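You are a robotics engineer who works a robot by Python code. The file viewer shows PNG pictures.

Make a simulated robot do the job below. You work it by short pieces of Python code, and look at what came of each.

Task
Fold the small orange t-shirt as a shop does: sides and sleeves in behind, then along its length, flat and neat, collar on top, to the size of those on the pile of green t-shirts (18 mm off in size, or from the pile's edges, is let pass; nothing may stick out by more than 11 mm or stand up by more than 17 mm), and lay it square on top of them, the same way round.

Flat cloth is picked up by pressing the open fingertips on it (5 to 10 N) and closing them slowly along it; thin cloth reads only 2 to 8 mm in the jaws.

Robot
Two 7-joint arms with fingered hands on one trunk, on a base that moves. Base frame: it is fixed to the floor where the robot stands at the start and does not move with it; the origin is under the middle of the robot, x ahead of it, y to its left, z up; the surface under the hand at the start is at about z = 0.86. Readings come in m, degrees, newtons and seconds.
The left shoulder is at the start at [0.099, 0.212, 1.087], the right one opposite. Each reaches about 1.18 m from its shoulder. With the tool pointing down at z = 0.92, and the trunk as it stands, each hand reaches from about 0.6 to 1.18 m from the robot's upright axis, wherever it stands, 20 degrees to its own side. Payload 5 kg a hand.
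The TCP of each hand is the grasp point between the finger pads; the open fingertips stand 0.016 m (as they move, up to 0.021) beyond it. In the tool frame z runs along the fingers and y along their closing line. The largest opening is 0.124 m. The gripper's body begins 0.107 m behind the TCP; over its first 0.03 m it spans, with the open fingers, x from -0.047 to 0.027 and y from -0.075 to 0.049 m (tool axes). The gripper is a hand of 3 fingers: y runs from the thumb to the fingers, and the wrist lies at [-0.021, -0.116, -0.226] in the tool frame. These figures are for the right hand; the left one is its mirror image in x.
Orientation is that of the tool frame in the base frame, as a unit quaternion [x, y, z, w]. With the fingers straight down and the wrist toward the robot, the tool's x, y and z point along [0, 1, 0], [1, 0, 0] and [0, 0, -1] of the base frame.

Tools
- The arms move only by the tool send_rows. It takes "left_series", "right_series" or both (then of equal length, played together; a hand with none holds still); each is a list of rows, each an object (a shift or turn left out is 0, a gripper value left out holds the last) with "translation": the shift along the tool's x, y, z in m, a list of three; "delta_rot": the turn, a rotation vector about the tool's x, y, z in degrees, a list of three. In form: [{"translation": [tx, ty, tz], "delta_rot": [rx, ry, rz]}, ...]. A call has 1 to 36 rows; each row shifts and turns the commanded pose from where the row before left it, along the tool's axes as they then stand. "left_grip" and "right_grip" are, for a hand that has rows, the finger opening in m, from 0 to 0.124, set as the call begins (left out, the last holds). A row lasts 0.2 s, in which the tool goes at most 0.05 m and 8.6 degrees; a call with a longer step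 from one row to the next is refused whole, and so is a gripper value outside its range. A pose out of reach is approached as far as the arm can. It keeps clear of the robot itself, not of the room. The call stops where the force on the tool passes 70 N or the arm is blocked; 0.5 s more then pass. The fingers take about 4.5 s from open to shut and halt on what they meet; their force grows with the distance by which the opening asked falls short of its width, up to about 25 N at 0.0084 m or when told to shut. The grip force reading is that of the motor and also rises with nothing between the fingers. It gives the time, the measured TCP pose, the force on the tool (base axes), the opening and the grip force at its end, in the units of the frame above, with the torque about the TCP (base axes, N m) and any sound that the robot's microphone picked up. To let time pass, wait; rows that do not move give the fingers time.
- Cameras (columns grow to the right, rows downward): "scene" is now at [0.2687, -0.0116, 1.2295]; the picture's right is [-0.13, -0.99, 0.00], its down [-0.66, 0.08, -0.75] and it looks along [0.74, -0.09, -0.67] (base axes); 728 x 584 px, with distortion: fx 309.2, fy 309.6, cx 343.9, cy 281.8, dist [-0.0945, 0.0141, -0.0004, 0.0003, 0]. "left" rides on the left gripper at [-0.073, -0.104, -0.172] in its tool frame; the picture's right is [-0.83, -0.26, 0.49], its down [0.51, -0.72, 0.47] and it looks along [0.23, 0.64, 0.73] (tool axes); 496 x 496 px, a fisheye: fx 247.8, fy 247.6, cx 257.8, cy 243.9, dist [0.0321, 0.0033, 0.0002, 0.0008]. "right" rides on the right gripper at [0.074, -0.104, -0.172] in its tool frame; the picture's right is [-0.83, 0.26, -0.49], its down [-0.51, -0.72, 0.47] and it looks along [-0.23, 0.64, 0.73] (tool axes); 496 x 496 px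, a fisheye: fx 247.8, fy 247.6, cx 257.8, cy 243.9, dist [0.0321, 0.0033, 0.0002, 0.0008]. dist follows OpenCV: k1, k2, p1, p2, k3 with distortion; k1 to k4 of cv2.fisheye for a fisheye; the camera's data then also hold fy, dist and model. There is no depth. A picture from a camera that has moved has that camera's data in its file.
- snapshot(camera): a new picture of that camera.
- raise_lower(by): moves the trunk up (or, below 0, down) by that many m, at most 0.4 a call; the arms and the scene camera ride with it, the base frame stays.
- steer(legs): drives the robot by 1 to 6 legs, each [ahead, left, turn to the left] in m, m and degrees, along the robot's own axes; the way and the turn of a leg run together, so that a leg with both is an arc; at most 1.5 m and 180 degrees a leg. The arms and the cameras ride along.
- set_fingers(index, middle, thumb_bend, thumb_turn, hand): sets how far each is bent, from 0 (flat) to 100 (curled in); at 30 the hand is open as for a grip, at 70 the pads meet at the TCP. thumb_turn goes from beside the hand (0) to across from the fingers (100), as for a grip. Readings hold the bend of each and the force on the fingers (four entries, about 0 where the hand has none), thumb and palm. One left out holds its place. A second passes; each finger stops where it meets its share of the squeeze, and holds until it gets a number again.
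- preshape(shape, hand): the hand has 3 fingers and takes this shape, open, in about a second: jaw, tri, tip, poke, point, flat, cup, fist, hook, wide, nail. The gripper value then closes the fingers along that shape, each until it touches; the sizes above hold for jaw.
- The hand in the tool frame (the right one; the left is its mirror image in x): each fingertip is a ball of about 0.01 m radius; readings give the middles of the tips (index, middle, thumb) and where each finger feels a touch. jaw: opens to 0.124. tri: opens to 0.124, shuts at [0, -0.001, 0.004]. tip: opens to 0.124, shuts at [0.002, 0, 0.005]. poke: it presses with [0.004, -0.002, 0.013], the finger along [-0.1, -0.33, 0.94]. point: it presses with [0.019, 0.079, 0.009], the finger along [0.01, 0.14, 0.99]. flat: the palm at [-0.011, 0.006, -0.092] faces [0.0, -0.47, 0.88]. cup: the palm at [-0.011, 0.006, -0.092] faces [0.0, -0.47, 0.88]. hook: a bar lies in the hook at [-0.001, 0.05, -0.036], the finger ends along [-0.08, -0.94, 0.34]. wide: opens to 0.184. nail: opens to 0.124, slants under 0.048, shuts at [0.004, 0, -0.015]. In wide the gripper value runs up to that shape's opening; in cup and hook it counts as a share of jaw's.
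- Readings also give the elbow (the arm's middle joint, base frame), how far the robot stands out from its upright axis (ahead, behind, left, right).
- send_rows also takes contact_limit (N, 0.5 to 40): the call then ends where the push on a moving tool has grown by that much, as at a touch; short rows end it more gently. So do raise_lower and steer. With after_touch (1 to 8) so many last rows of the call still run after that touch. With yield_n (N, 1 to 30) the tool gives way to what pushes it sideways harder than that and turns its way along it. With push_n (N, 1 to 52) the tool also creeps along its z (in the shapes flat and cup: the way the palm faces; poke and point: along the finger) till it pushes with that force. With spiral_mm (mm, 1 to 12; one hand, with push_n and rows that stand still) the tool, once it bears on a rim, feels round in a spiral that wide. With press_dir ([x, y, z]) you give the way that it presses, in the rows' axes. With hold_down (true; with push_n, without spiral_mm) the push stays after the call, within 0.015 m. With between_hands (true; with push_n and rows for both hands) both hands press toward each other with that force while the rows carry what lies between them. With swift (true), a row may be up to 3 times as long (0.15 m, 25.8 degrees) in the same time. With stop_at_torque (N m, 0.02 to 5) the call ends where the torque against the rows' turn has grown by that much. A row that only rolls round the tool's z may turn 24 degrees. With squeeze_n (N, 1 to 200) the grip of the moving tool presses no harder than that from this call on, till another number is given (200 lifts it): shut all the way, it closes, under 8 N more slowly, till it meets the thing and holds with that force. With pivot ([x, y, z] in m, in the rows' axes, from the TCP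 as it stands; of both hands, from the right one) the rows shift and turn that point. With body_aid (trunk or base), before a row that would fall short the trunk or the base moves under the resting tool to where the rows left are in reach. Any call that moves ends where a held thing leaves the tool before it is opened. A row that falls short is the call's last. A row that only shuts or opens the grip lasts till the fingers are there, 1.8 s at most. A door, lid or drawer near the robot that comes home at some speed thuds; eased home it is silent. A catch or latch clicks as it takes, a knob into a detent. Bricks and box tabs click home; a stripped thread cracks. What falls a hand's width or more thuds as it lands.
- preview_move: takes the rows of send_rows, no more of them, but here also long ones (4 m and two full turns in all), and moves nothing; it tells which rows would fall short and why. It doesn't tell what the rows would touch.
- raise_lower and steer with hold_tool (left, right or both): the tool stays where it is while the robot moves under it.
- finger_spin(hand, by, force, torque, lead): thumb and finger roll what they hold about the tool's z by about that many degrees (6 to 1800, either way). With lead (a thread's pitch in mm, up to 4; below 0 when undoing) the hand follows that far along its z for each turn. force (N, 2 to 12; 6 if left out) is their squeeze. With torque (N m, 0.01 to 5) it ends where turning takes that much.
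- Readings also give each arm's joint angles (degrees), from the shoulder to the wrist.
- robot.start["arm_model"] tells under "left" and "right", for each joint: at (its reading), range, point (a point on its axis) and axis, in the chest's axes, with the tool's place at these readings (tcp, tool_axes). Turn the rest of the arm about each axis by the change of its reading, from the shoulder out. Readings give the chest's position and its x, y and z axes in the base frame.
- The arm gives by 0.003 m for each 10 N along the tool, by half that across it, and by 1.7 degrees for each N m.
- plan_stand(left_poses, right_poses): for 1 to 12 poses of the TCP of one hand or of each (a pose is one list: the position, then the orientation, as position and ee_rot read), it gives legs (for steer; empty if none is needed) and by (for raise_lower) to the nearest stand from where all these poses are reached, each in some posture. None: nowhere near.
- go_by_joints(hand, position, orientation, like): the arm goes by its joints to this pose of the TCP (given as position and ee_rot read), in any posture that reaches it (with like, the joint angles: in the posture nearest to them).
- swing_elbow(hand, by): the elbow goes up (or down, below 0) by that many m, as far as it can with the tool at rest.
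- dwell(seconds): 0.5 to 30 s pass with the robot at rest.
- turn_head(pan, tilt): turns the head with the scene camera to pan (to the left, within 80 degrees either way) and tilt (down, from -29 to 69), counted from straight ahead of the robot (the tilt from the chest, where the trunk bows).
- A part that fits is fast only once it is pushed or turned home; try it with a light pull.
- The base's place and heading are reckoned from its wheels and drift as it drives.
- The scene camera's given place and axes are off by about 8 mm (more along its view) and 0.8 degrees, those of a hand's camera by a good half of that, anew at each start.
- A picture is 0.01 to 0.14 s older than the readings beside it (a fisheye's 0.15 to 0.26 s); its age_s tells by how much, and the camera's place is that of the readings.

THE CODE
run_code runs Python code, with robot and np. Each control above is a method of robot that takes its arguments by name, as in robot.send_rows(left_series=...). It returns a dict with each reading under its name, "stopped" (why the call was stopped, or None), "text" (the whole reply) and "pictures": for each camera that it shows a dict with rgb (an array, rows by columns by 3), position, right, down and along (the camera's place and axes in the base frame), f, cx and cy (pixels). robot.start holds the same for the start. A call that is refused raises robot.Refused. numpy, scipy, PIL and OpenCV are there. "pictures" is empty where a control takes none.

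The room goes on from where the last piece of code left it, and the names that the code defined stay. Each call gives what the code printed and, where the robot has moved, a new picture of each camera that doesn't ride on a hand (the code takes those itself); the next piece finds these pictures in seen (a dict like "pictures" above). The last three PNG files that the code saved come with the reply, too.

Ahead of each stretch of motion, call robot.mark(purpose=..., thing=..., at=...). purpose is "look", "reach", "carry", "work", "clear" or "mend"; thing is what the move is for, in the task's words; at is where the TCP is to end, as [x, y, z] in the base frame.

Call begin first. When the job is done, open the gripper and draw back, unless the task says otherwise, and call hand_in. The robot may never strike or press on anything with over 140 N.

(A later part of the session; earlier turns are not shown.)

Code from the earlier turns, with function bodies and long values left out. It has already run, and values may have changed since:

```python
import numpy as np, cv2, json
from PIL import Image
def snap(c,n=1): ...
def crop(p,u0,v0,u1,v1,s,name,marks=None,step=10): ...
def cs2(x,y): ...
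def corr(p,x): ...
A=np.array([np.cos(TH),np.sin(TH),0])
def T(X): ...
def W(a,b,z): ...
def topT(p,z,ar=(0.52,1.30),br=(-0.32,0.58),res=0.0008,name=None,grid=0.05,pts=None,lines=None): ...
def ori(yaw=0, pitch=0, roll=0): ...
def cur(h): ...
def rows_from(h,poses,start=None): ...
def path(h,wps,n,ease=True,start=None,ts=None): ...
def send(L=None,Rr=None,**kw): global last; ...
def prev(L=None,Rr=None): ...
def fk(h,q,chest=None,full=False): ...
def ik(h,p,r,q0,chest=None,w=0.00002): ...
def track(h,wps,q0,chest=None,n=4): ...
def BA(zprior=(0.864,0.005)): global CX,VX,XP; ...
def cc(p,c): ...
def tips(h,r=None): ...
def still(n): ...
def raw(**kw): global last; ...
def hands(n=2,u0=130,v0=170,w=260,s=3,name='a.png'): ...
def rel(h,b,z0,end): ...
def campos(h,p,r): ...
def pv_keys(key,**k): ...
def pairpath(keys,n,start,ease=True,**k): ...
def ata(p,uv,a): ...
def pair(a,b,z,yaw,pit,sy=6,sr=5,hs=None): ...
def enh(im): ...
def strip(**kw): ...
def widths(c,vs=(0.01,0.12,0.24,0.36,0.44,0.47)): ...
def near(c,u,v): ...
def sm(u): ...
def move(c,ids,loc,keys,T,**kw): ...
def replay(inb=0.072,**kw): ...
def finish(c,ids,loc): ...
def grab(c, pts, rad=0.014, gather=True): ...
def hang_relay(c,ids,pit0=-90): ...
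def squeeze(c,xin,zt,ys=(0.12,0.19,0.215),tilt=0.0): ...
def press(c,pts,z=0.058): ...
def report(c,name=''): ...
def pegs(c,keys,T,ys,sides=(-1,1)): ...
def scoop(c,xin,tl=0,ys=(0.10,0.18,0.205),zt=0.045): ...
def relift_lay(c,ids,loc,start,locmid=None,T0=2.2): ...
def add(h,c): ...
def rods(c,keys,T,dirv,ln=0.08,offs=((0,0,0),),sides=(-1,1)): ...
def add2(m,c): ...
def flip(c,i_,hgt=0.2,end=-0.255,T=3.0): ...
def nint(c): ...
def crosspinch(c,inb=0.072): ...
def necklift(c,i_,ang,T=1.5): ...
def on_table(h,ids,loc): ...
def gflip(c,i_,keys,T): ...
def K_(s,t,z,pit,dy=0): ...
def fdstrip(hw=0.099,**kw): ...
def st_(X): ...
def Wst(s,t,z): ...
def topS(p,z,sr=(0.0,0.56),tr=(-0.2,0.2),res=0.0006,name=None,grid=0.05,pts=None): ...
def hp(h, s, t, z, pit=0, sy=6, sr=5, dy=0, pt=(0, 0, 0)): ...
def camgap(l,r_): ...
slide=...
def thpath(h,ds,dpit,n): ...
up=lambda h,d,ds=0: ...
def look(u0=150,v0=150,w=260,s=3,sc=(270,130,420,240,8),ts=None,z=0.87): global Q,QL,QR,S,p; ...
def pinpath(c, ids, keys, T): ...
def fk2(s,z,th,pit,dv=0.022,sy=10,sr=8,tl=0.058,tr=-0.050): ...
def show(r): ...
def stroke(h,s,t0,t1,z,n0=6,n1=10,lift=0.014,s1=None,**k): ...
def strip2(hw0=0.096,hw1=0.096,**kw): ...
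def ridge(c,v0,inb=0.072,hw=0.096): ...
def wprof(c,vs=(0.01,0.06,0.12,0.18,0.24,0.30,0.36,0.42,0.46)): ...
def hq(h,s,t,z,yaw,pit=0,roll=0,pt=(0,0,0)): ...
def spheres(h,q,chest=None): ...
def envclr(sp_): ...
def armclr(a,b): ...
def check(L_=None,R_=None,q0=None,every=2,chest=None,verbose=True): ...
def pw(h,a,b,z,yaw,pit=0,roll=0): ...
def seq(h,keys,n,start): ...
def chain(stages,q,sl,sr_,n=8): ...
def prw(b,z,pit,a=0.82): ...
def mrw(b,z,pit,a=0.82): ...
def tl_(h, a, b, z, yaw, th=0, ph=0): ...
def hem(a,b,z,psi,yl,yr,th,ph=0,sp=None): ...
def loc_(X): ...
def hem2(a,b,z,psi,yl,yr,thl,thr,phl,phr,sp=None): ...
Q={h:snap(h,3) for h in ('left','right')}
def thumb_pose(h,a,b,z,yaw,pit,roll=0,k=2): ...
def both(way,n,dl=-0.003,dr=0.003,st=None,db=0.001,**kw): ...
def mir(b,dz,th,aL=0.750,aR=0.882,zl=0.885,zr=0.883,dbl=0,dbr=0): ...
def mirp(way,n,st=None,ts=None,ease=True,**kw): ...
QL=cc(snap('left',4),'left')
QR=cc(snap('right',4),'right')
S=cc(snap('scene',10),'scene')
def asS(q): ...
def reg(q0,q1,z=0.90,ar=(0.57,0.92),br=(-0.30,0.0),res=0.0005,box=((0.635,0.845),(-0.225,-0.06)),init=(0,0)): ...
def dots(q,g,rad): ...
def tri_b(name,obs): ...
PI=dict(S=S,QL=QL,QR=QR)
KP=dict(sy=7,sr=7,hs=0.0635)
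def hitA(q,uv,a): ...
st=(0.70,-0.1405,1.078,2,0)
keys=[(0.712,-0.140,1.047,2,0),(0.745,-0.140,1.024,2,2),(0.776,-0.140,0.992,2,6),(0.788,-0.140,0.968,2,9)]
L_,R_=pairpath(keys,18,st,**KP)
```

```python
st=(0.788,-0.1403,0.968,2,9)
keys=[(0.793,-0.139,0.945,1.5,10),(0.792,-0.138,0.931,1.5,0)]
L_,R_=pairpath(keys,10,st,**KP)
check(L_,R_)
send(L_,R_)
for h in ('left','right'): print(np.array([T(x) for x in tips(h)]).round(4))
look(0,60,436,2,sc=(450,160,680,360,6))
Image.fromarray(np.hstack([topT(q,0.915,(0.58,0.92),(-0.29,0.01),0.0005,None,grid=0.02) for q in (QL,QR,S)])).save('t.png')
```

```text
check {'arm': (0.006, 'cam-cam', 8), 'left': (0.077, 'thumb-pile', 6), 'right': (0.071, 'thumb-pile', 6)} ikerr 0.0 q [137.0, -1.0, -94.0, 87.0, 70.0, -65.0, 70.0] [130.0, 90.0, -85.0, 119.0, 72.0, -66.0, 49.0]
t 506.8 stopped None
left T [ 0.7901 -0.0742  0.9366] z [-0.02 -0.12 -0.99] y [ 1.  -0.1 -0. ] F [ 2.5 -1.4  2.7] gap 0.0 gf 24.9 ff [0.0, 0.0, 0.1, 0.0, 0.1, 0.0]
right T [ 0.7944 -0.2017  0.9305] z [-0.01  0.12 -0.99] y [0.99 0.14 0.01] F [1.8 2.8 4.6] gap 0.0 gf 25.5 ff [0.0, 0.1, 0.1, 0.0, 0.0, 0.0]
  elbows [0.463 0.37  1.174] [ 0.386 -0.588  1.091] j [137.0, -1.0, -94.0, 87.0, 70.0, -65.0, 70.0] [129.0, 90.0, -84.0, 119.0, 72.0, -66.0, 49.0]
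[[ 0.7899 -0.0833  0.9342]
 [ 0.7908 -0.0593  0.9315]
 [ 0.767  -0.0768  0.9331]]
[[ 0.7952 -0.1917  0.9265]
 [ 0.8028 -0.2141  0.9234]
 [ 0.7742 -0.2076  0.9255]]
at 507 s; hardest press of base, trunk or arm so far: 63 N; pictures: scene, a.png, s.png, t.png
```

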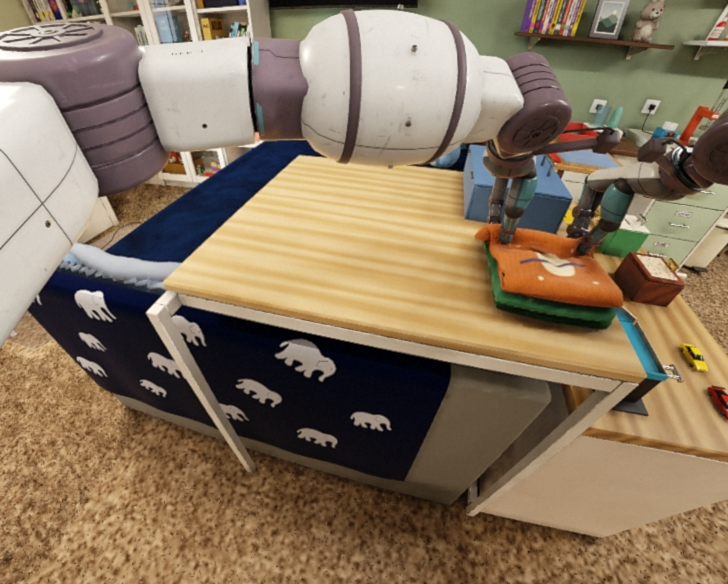

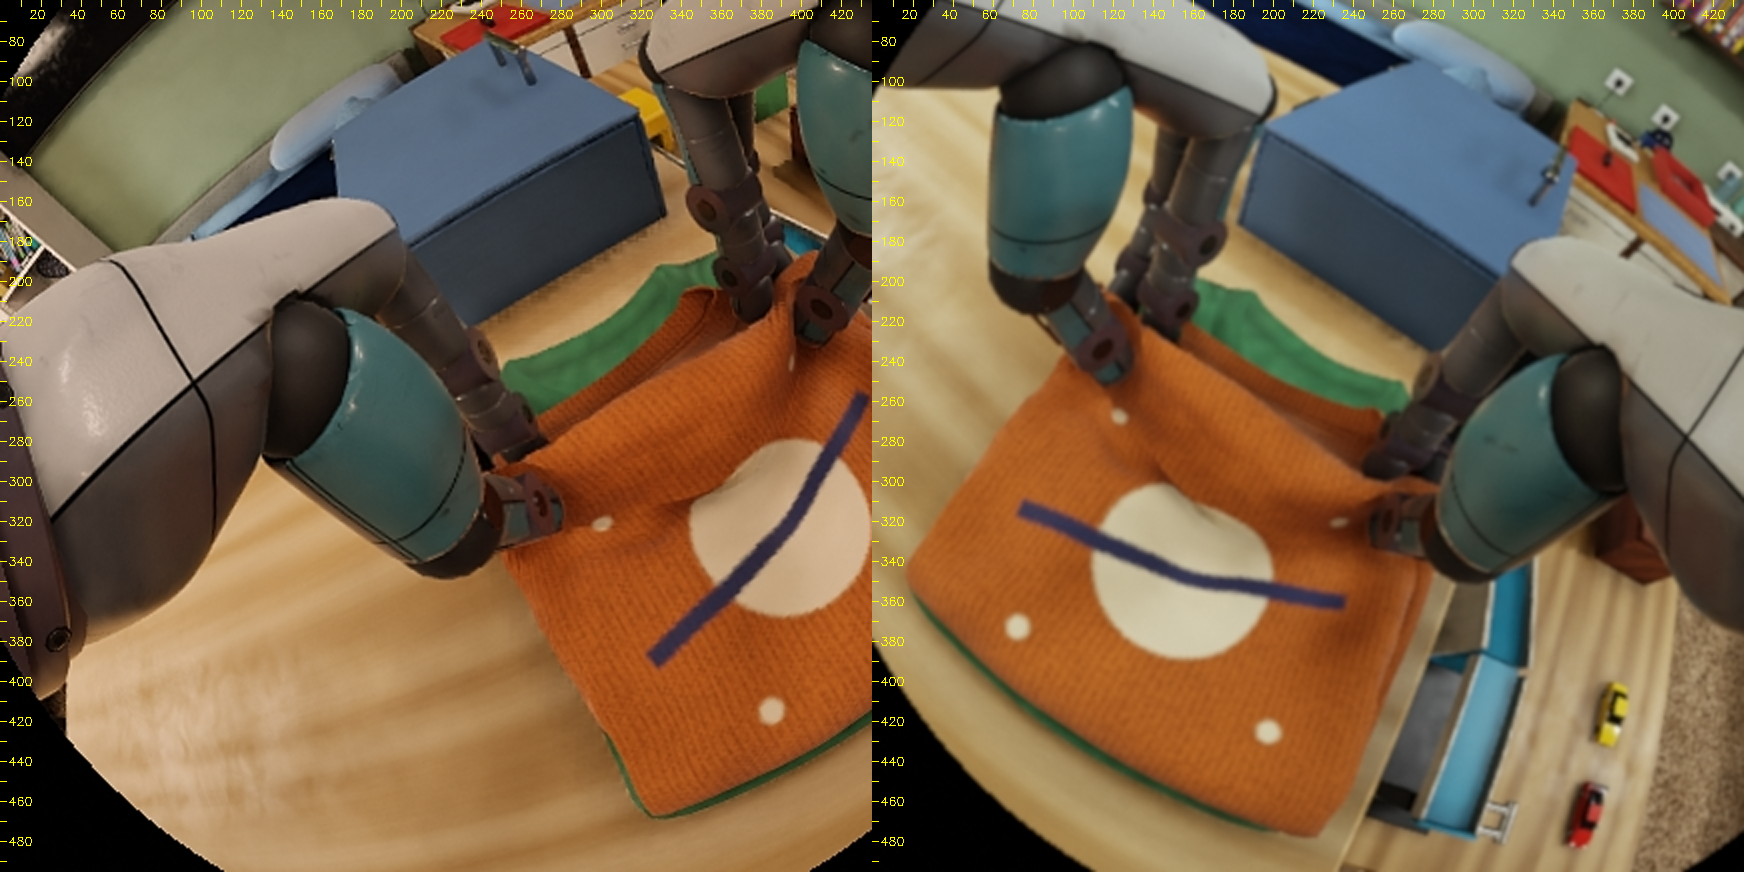

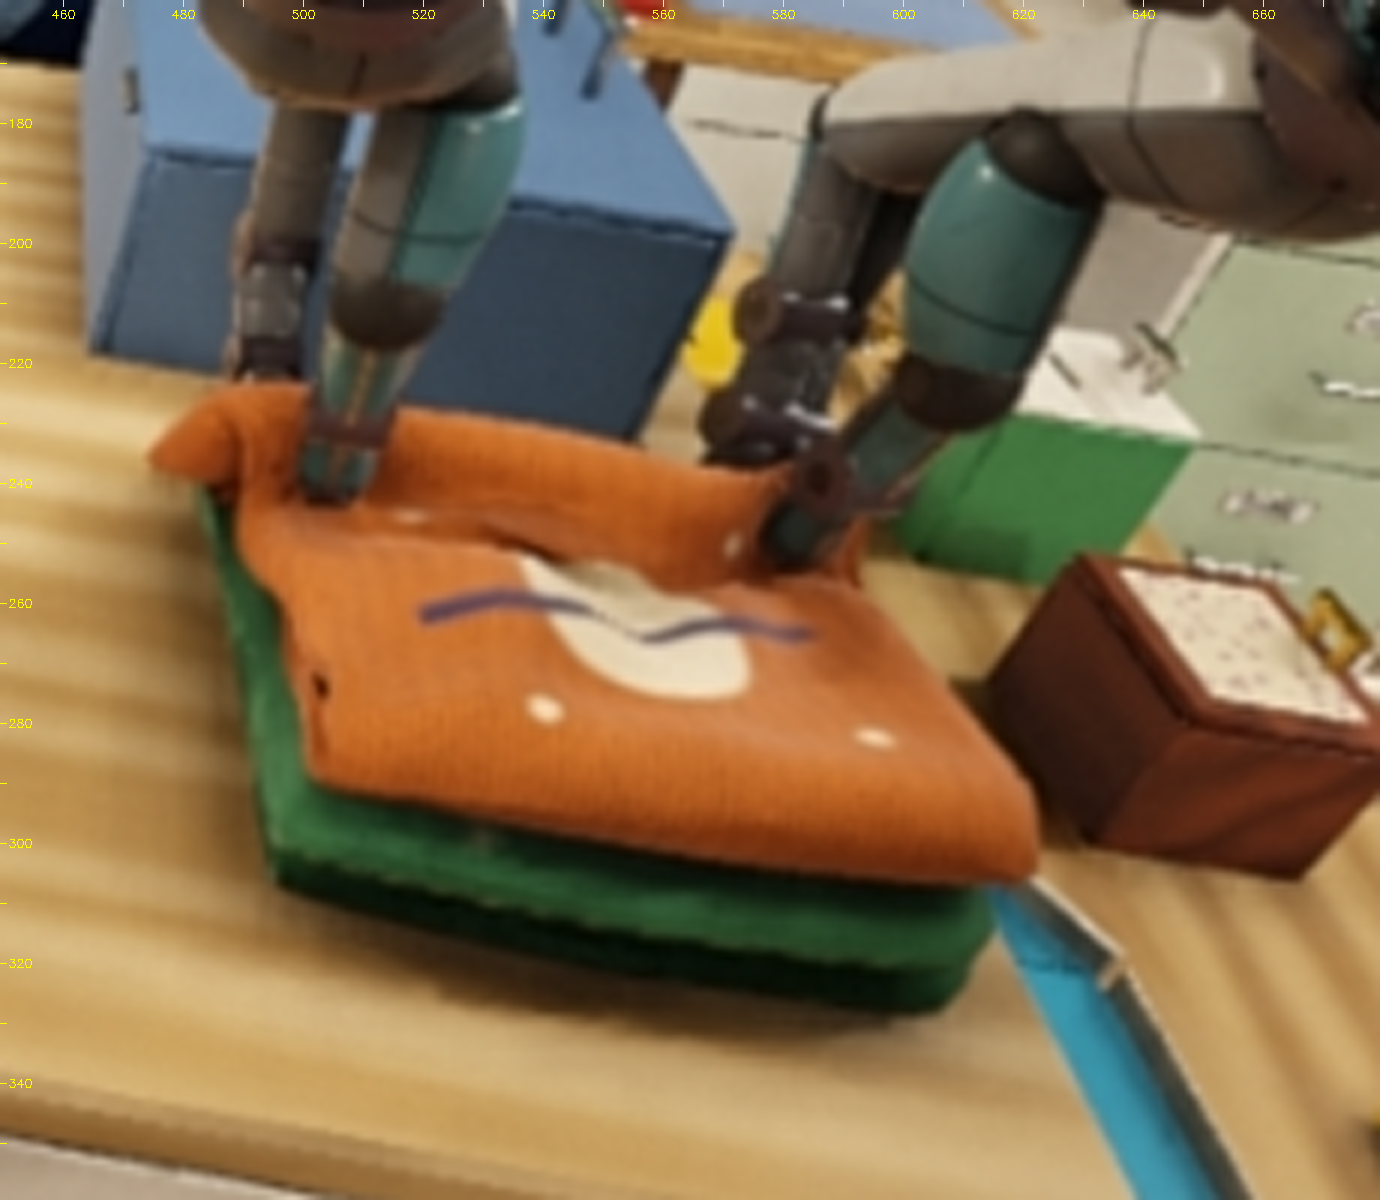

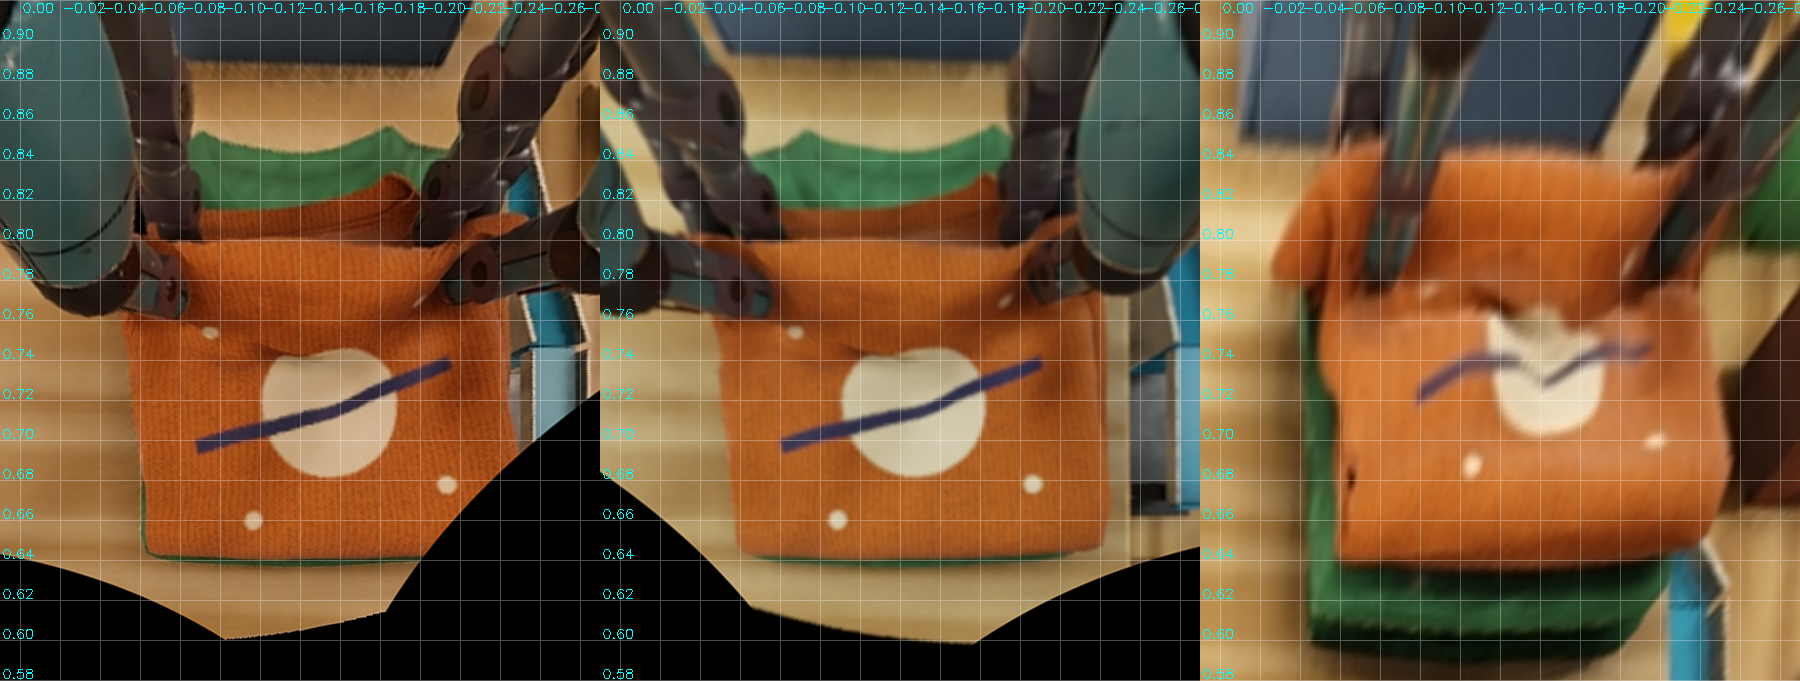

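```python
robot.mark(purpose='work',thing='orange t-shirt, spread the pinch flat on the pile',at=[float(v) for v in W(0.795,-0.074,0.927)])
raw(left_series=slide('left',0.004*A,9,pre=2)+still(3),right_series=slide('right',0.004*A,9,pre=2)+still(3),left_grip=0.056,right_grip=0.056,push_n=3)
for h in ('left','right'): print(np.array([T(x) for x in tips(h)]).round(4))
look(0,60,436,2,sc=(450,160,680,360,6))
Image.fromarray(np.hstack([topT(q,0.915,(0.58,0.92),(-0.29,0.01),0.0005,None,grid=0.02) for q in (QL,QR,S)])).save('t.png')
```

```text
t 511.1 stopped None
left T [ 0.7936 -0.075   0.9267] z [-0.02 -0.12 -0.99] y [ 1.   -0.1  -0.01] F [-0.2  0.1  0.7] gap 0.0563 gf 0.1 ff [0.0, 0.1, 0.0, 0.0, 0.0, 0.0]
right T [ 0.7968 -0.201   0.9213] z [-0.02  0.12 -0.99] y [ 0.99  0.14 -0.  ] F [-0.8  0.4  1.9] gap 0.0563 gf 0.0 ff [0.0, 0.1, 0.0, 0.0, 0.0, 0.0]
  elbows [0.465 0.369 1.167] [ 0.39  -0.586  1.09 ] j [136.0, -1.0, -94.0, 86.0, 69.0, -64.0, 70.0] [128.0, 90.0, -84.0, 119.0, 72.0, -66.0, 49.0]
[[ 0.8302 -0.0866  0.9231]
 [ 0.8323 -0.0641  0.9196]
 [ 0.7544 -0.0723  0.9242]]
[[ 0.8322 -0.188   0.9173]
 [ 0.836  -0.2114  0.9135]
 [ 0.7576 -0.2057  0.9186]]
at 512 s; hardest press of base, trunk or arm so far: 63 N; pictures: scene, a.png, s.png, t.png
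```

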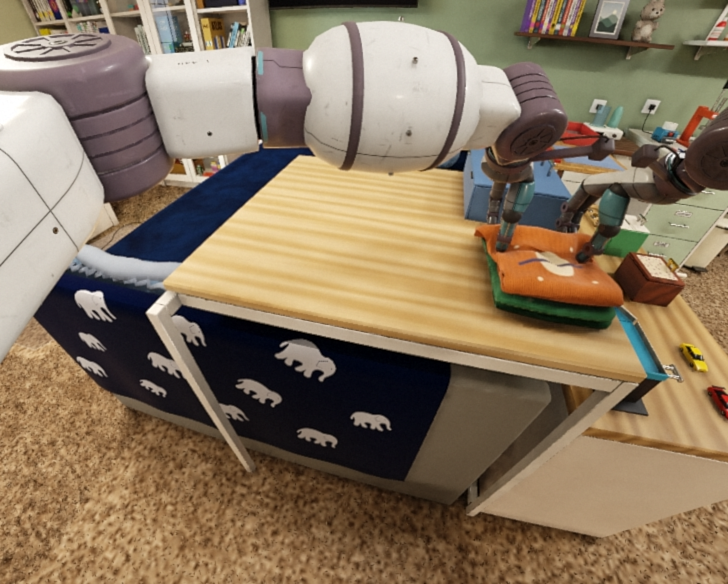

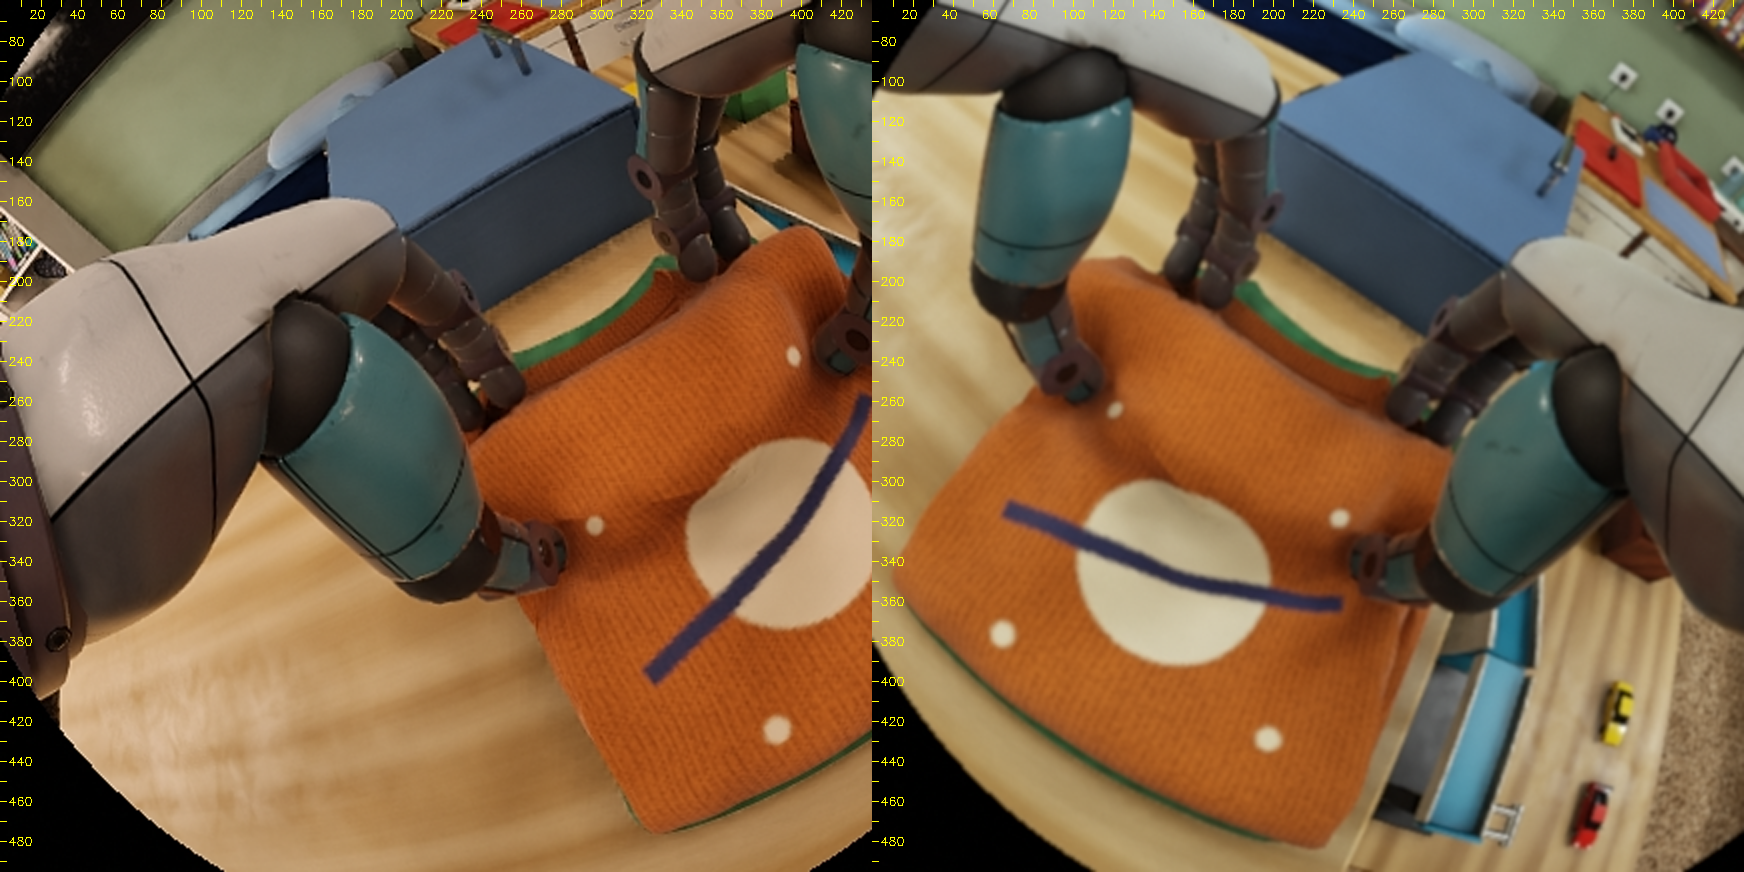

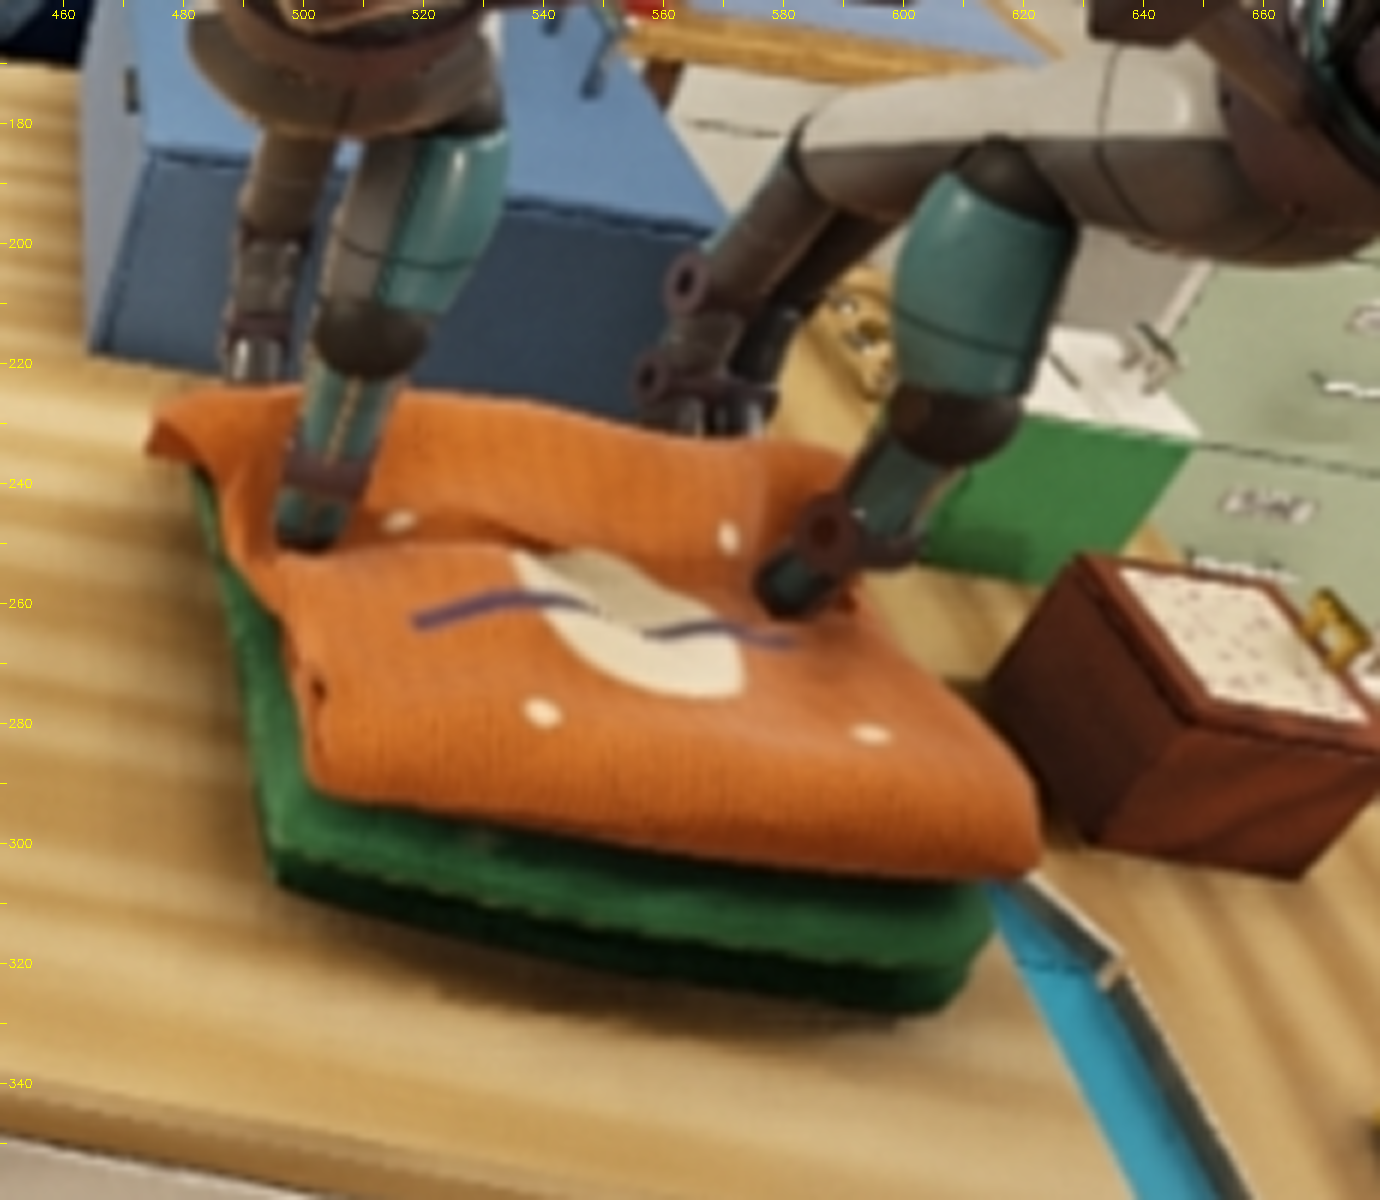

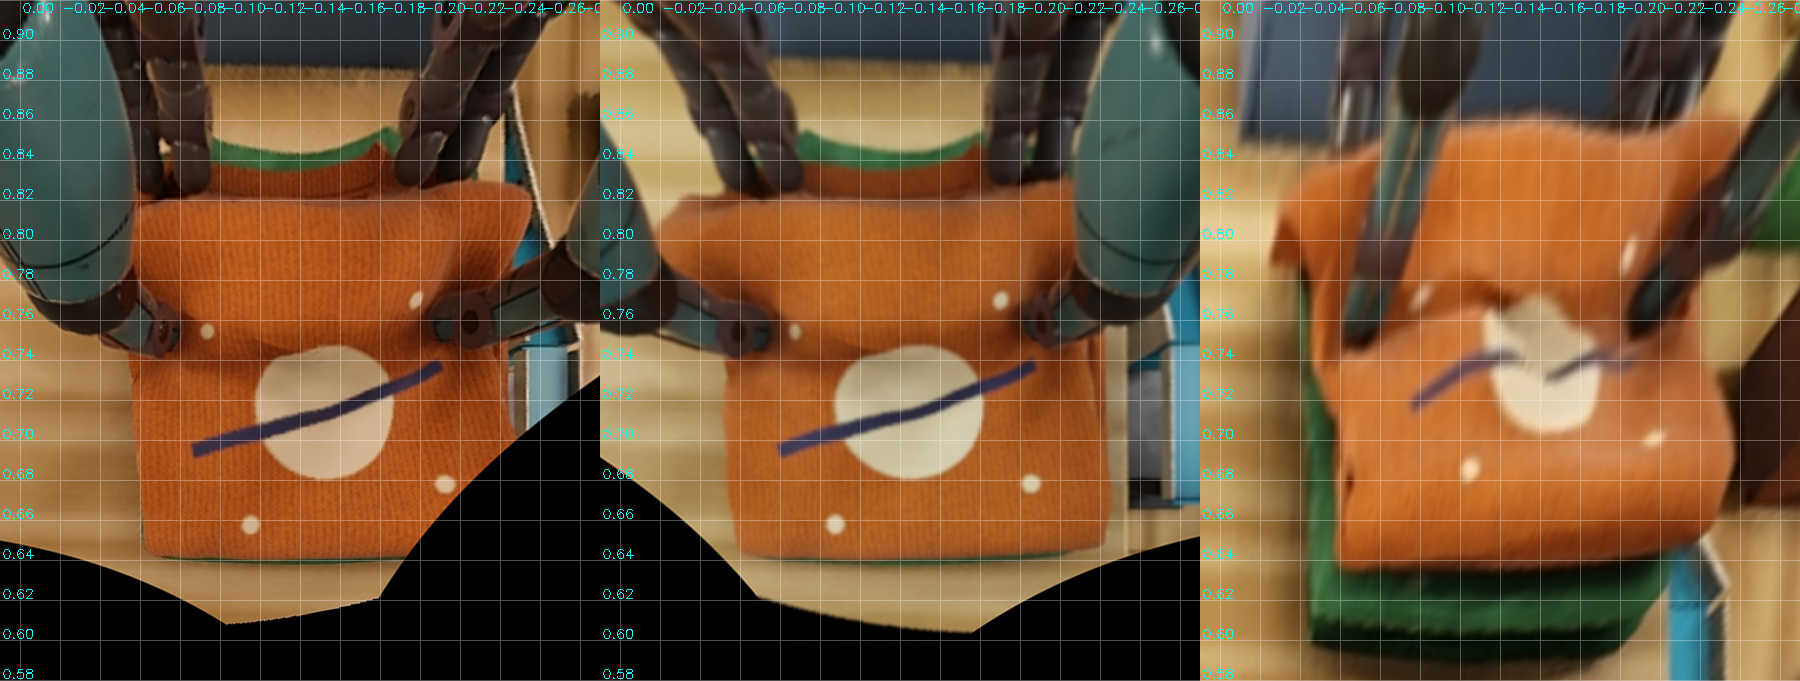

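```python
QQ={c:snap(c,6) for c in ('left','right')}
Image.fromarray(np.hstack([crop(QQ['left'],210,150,430,370,4,None),crop(QQ['right'],80,150,300,370,4,None)])).save('a.png')
Image.fromarray(np.vstack([np.hstack([enh(crop(QQ['left'],310,160,420,240,8,None)),enh(crop(QQ['right'],230,220,340,300,8,None))]),np.hstack([enh(crop(QQ['left'],210,220,320,300,8,None)),enh(crop(QQ['right'],100,160,210,240,8,None))])])).save('b.png')
tri_b('dotN',[(S,(516,246.3),3),(QL,(297.5,322),6),(QR,(121.5,264),6)])
tri_b('dotF',[(S,(571,249),4),(QL,(397,237.5),6),(QR,(234,318.5),6)])
tri_b('dotN2',[(S,(540,278.3),4),(QL,(388.5,424.5),9),(QR,(65,376),9)])
tri_b('dotF2',[(S,(594.7,281.7),5),(QR,(198,429),9)])
```

```text
dotN [ 0.7499 -0.0936  0.9285] [[0.5, 0.1], [-2.0, 0.8], [0.9, 0.7]]
dotF [ 0.7621 -0.1882  0.9331] [[0.5, -0.1], [-1.4, 0.9], [0.6, 0.6]]
dotN2 [ 0.6608 -0.1135  0.9328] [[0.5, -0.0], [-2.3, 1.2], [1.1, 0.7]]
dotF2 [ 0.679  -0.2021  0.93  ] [[-0.1, -0.0], [0.2, 0.2]]
at 512 s; hardest press of base, trunk or arm so far: 63 N; pictures: a.png, b.png
```

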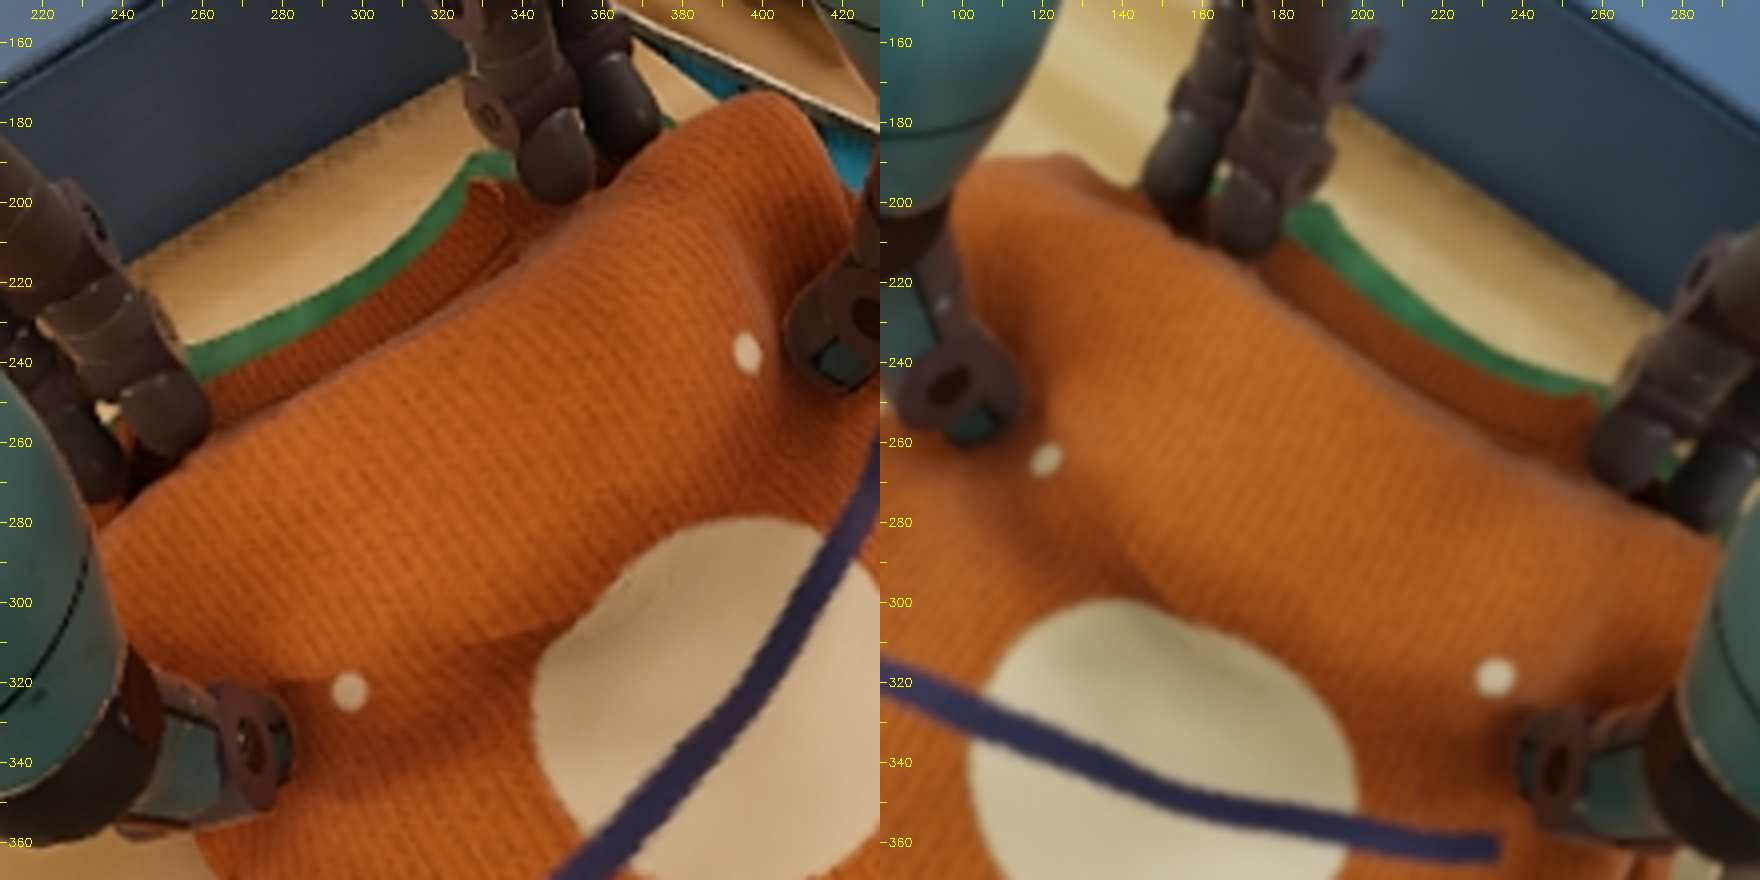

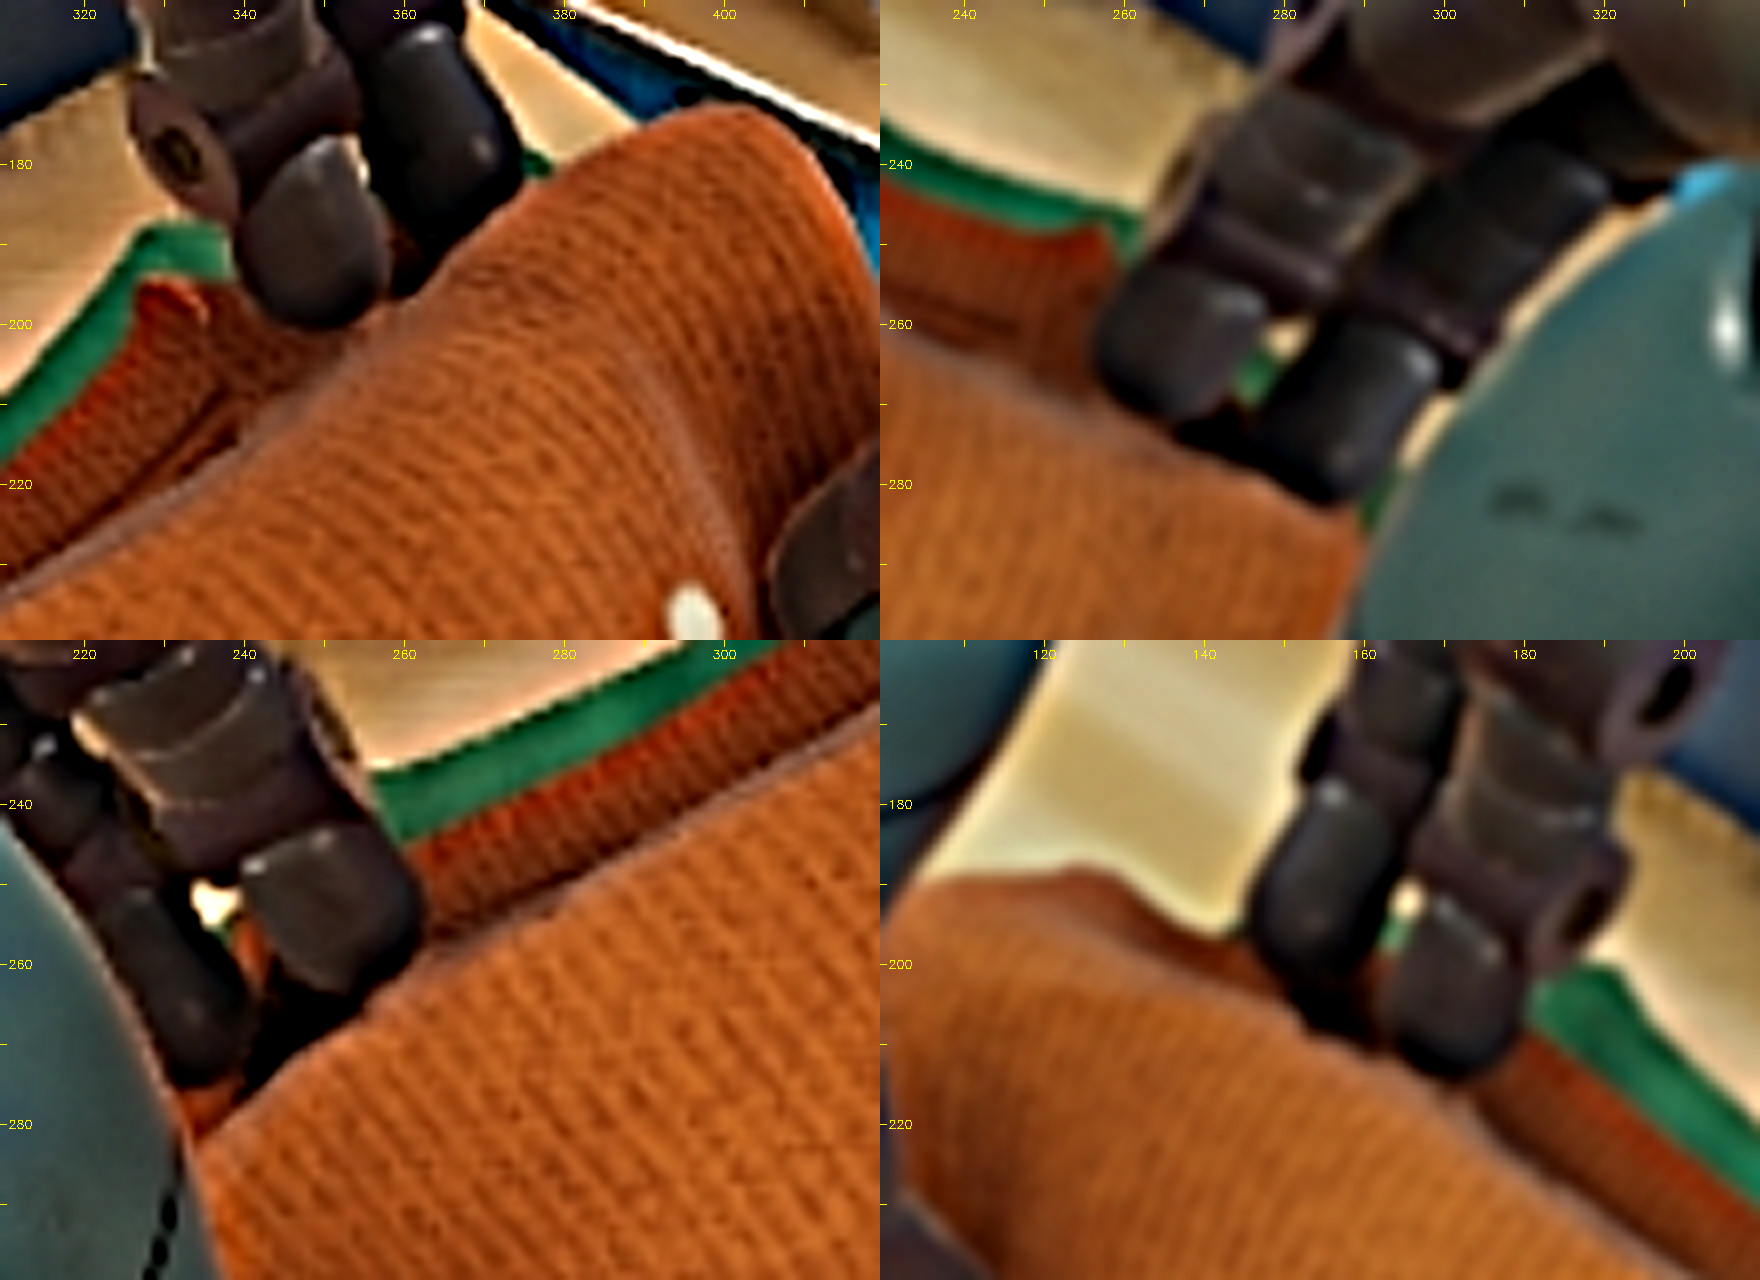

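```python
raw(left_series=still(5),right_series=still(5),push_n=6)
for h in ('left','right'): print(np.array([T(x) for x in tips(h)]).round(4))
raw(left_series=slide('left',0.002*A,4)+still(2),right_series=slide('right',0.002*A,4)+still(2),left_grip=0.074,right_grip=0.074,push_n=6)
for h in ('left','right'): print(np.array([T(x) for x in tips(h)]).round(4))
look(0,60,436,2,sc=(450,160,680,360,6))
Image.fromarray(np.hstack([topT(q,0.91,(0.58,0.92),(-0.29,0.01),0.0005,None,grid=0.02) for q in (QL,QR,S)])).save('t.png')
```

```text
t 512.7 stopped None
left T [ 0.793  -0.0755  0.9242] z [-0.02 -0.12 -0.99] y [ 1.   -0.1  -0.01] F [1.  1.  5.7] gap 0.0554 gf 0.0 ff [0.1, 0.0, 0.0, 0.1, 0.0, 0.0]
right T [ 0.7967 -0.2004  0.9199] z [-0.02  0.12 -0.99] y [ 0.99  0.14 -0.  ] F [-0.4 -0.4  5.5] gap 0.056 gf 0.0 ff [0.0, 0.1, 0.0, 0.1, 0.0, 0.0]
  elbows [0.465 0.368 1.165] [ 0.391 -0.586  1.09 ] j [136.0, -1.0, -94.0, 86.0, 69.0, -64.0, 70.0] [128.0, 89.0, -84.0, 119.0, 72.0, -66.0, 49.0]
[[ 0.8296 -0.0871  0.9205]
 [ 0.8317 -0.0645  0.9171]
 [ 0.7545 -0.072   0.9205]]
[[ 0.8321 -0.1873  0.9159]
 [ 0.8359 -0.2107  0.9122]
 [ 0.7593 -0.2055  0.9168]]
t 515.2 stopped None
left T [ 0.7943 -0.0761  0.9231] z [-0.02 -0.12 -0.99] y [ 1.   -0.1  -0.01] F [-0.5  0.7  4.7] gap 0.0656 gf 1.1 ff [0.1, 0.0, 0.0, 0.1, 0.1, 0.0]
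right T [ 0.7972 -0.2008  0.9192] z [-0.02  0.12 -0.99] y [ 0.99  0.14 -0.01] F [-2.8 -0.3  5.2] gap 0.0614 gf 5.1 ff [0.1, 0.1, 0.1, 0.0, 0.0, 0.0]
  elbows [0.466 0.367 1.164] [ 0.391 -0.585  1.09 ] j [136.0, -2.0, -94.0, 86.0, 69.0, -64.0, 69.0] [127.0, 89.0, -84.0, 118.0, 72.0, -66.0, 49.0]
[[ 0.833  -0.0886  0.9189]
 [ 0.8371 -0.0649  0.9176]
 [ 0.7494 -0.0721  0.9209]]
[[ 0.8329 -0.1874  0.9162]
 [ 0.8402 -0.2102  0.913 ]
 [ 0.7574 -0.2048  0.9169]]
at 518 s; hardest press of base, trunk or arm so far: 63 N; pictures: scene, a.png, s.png, t.png
```

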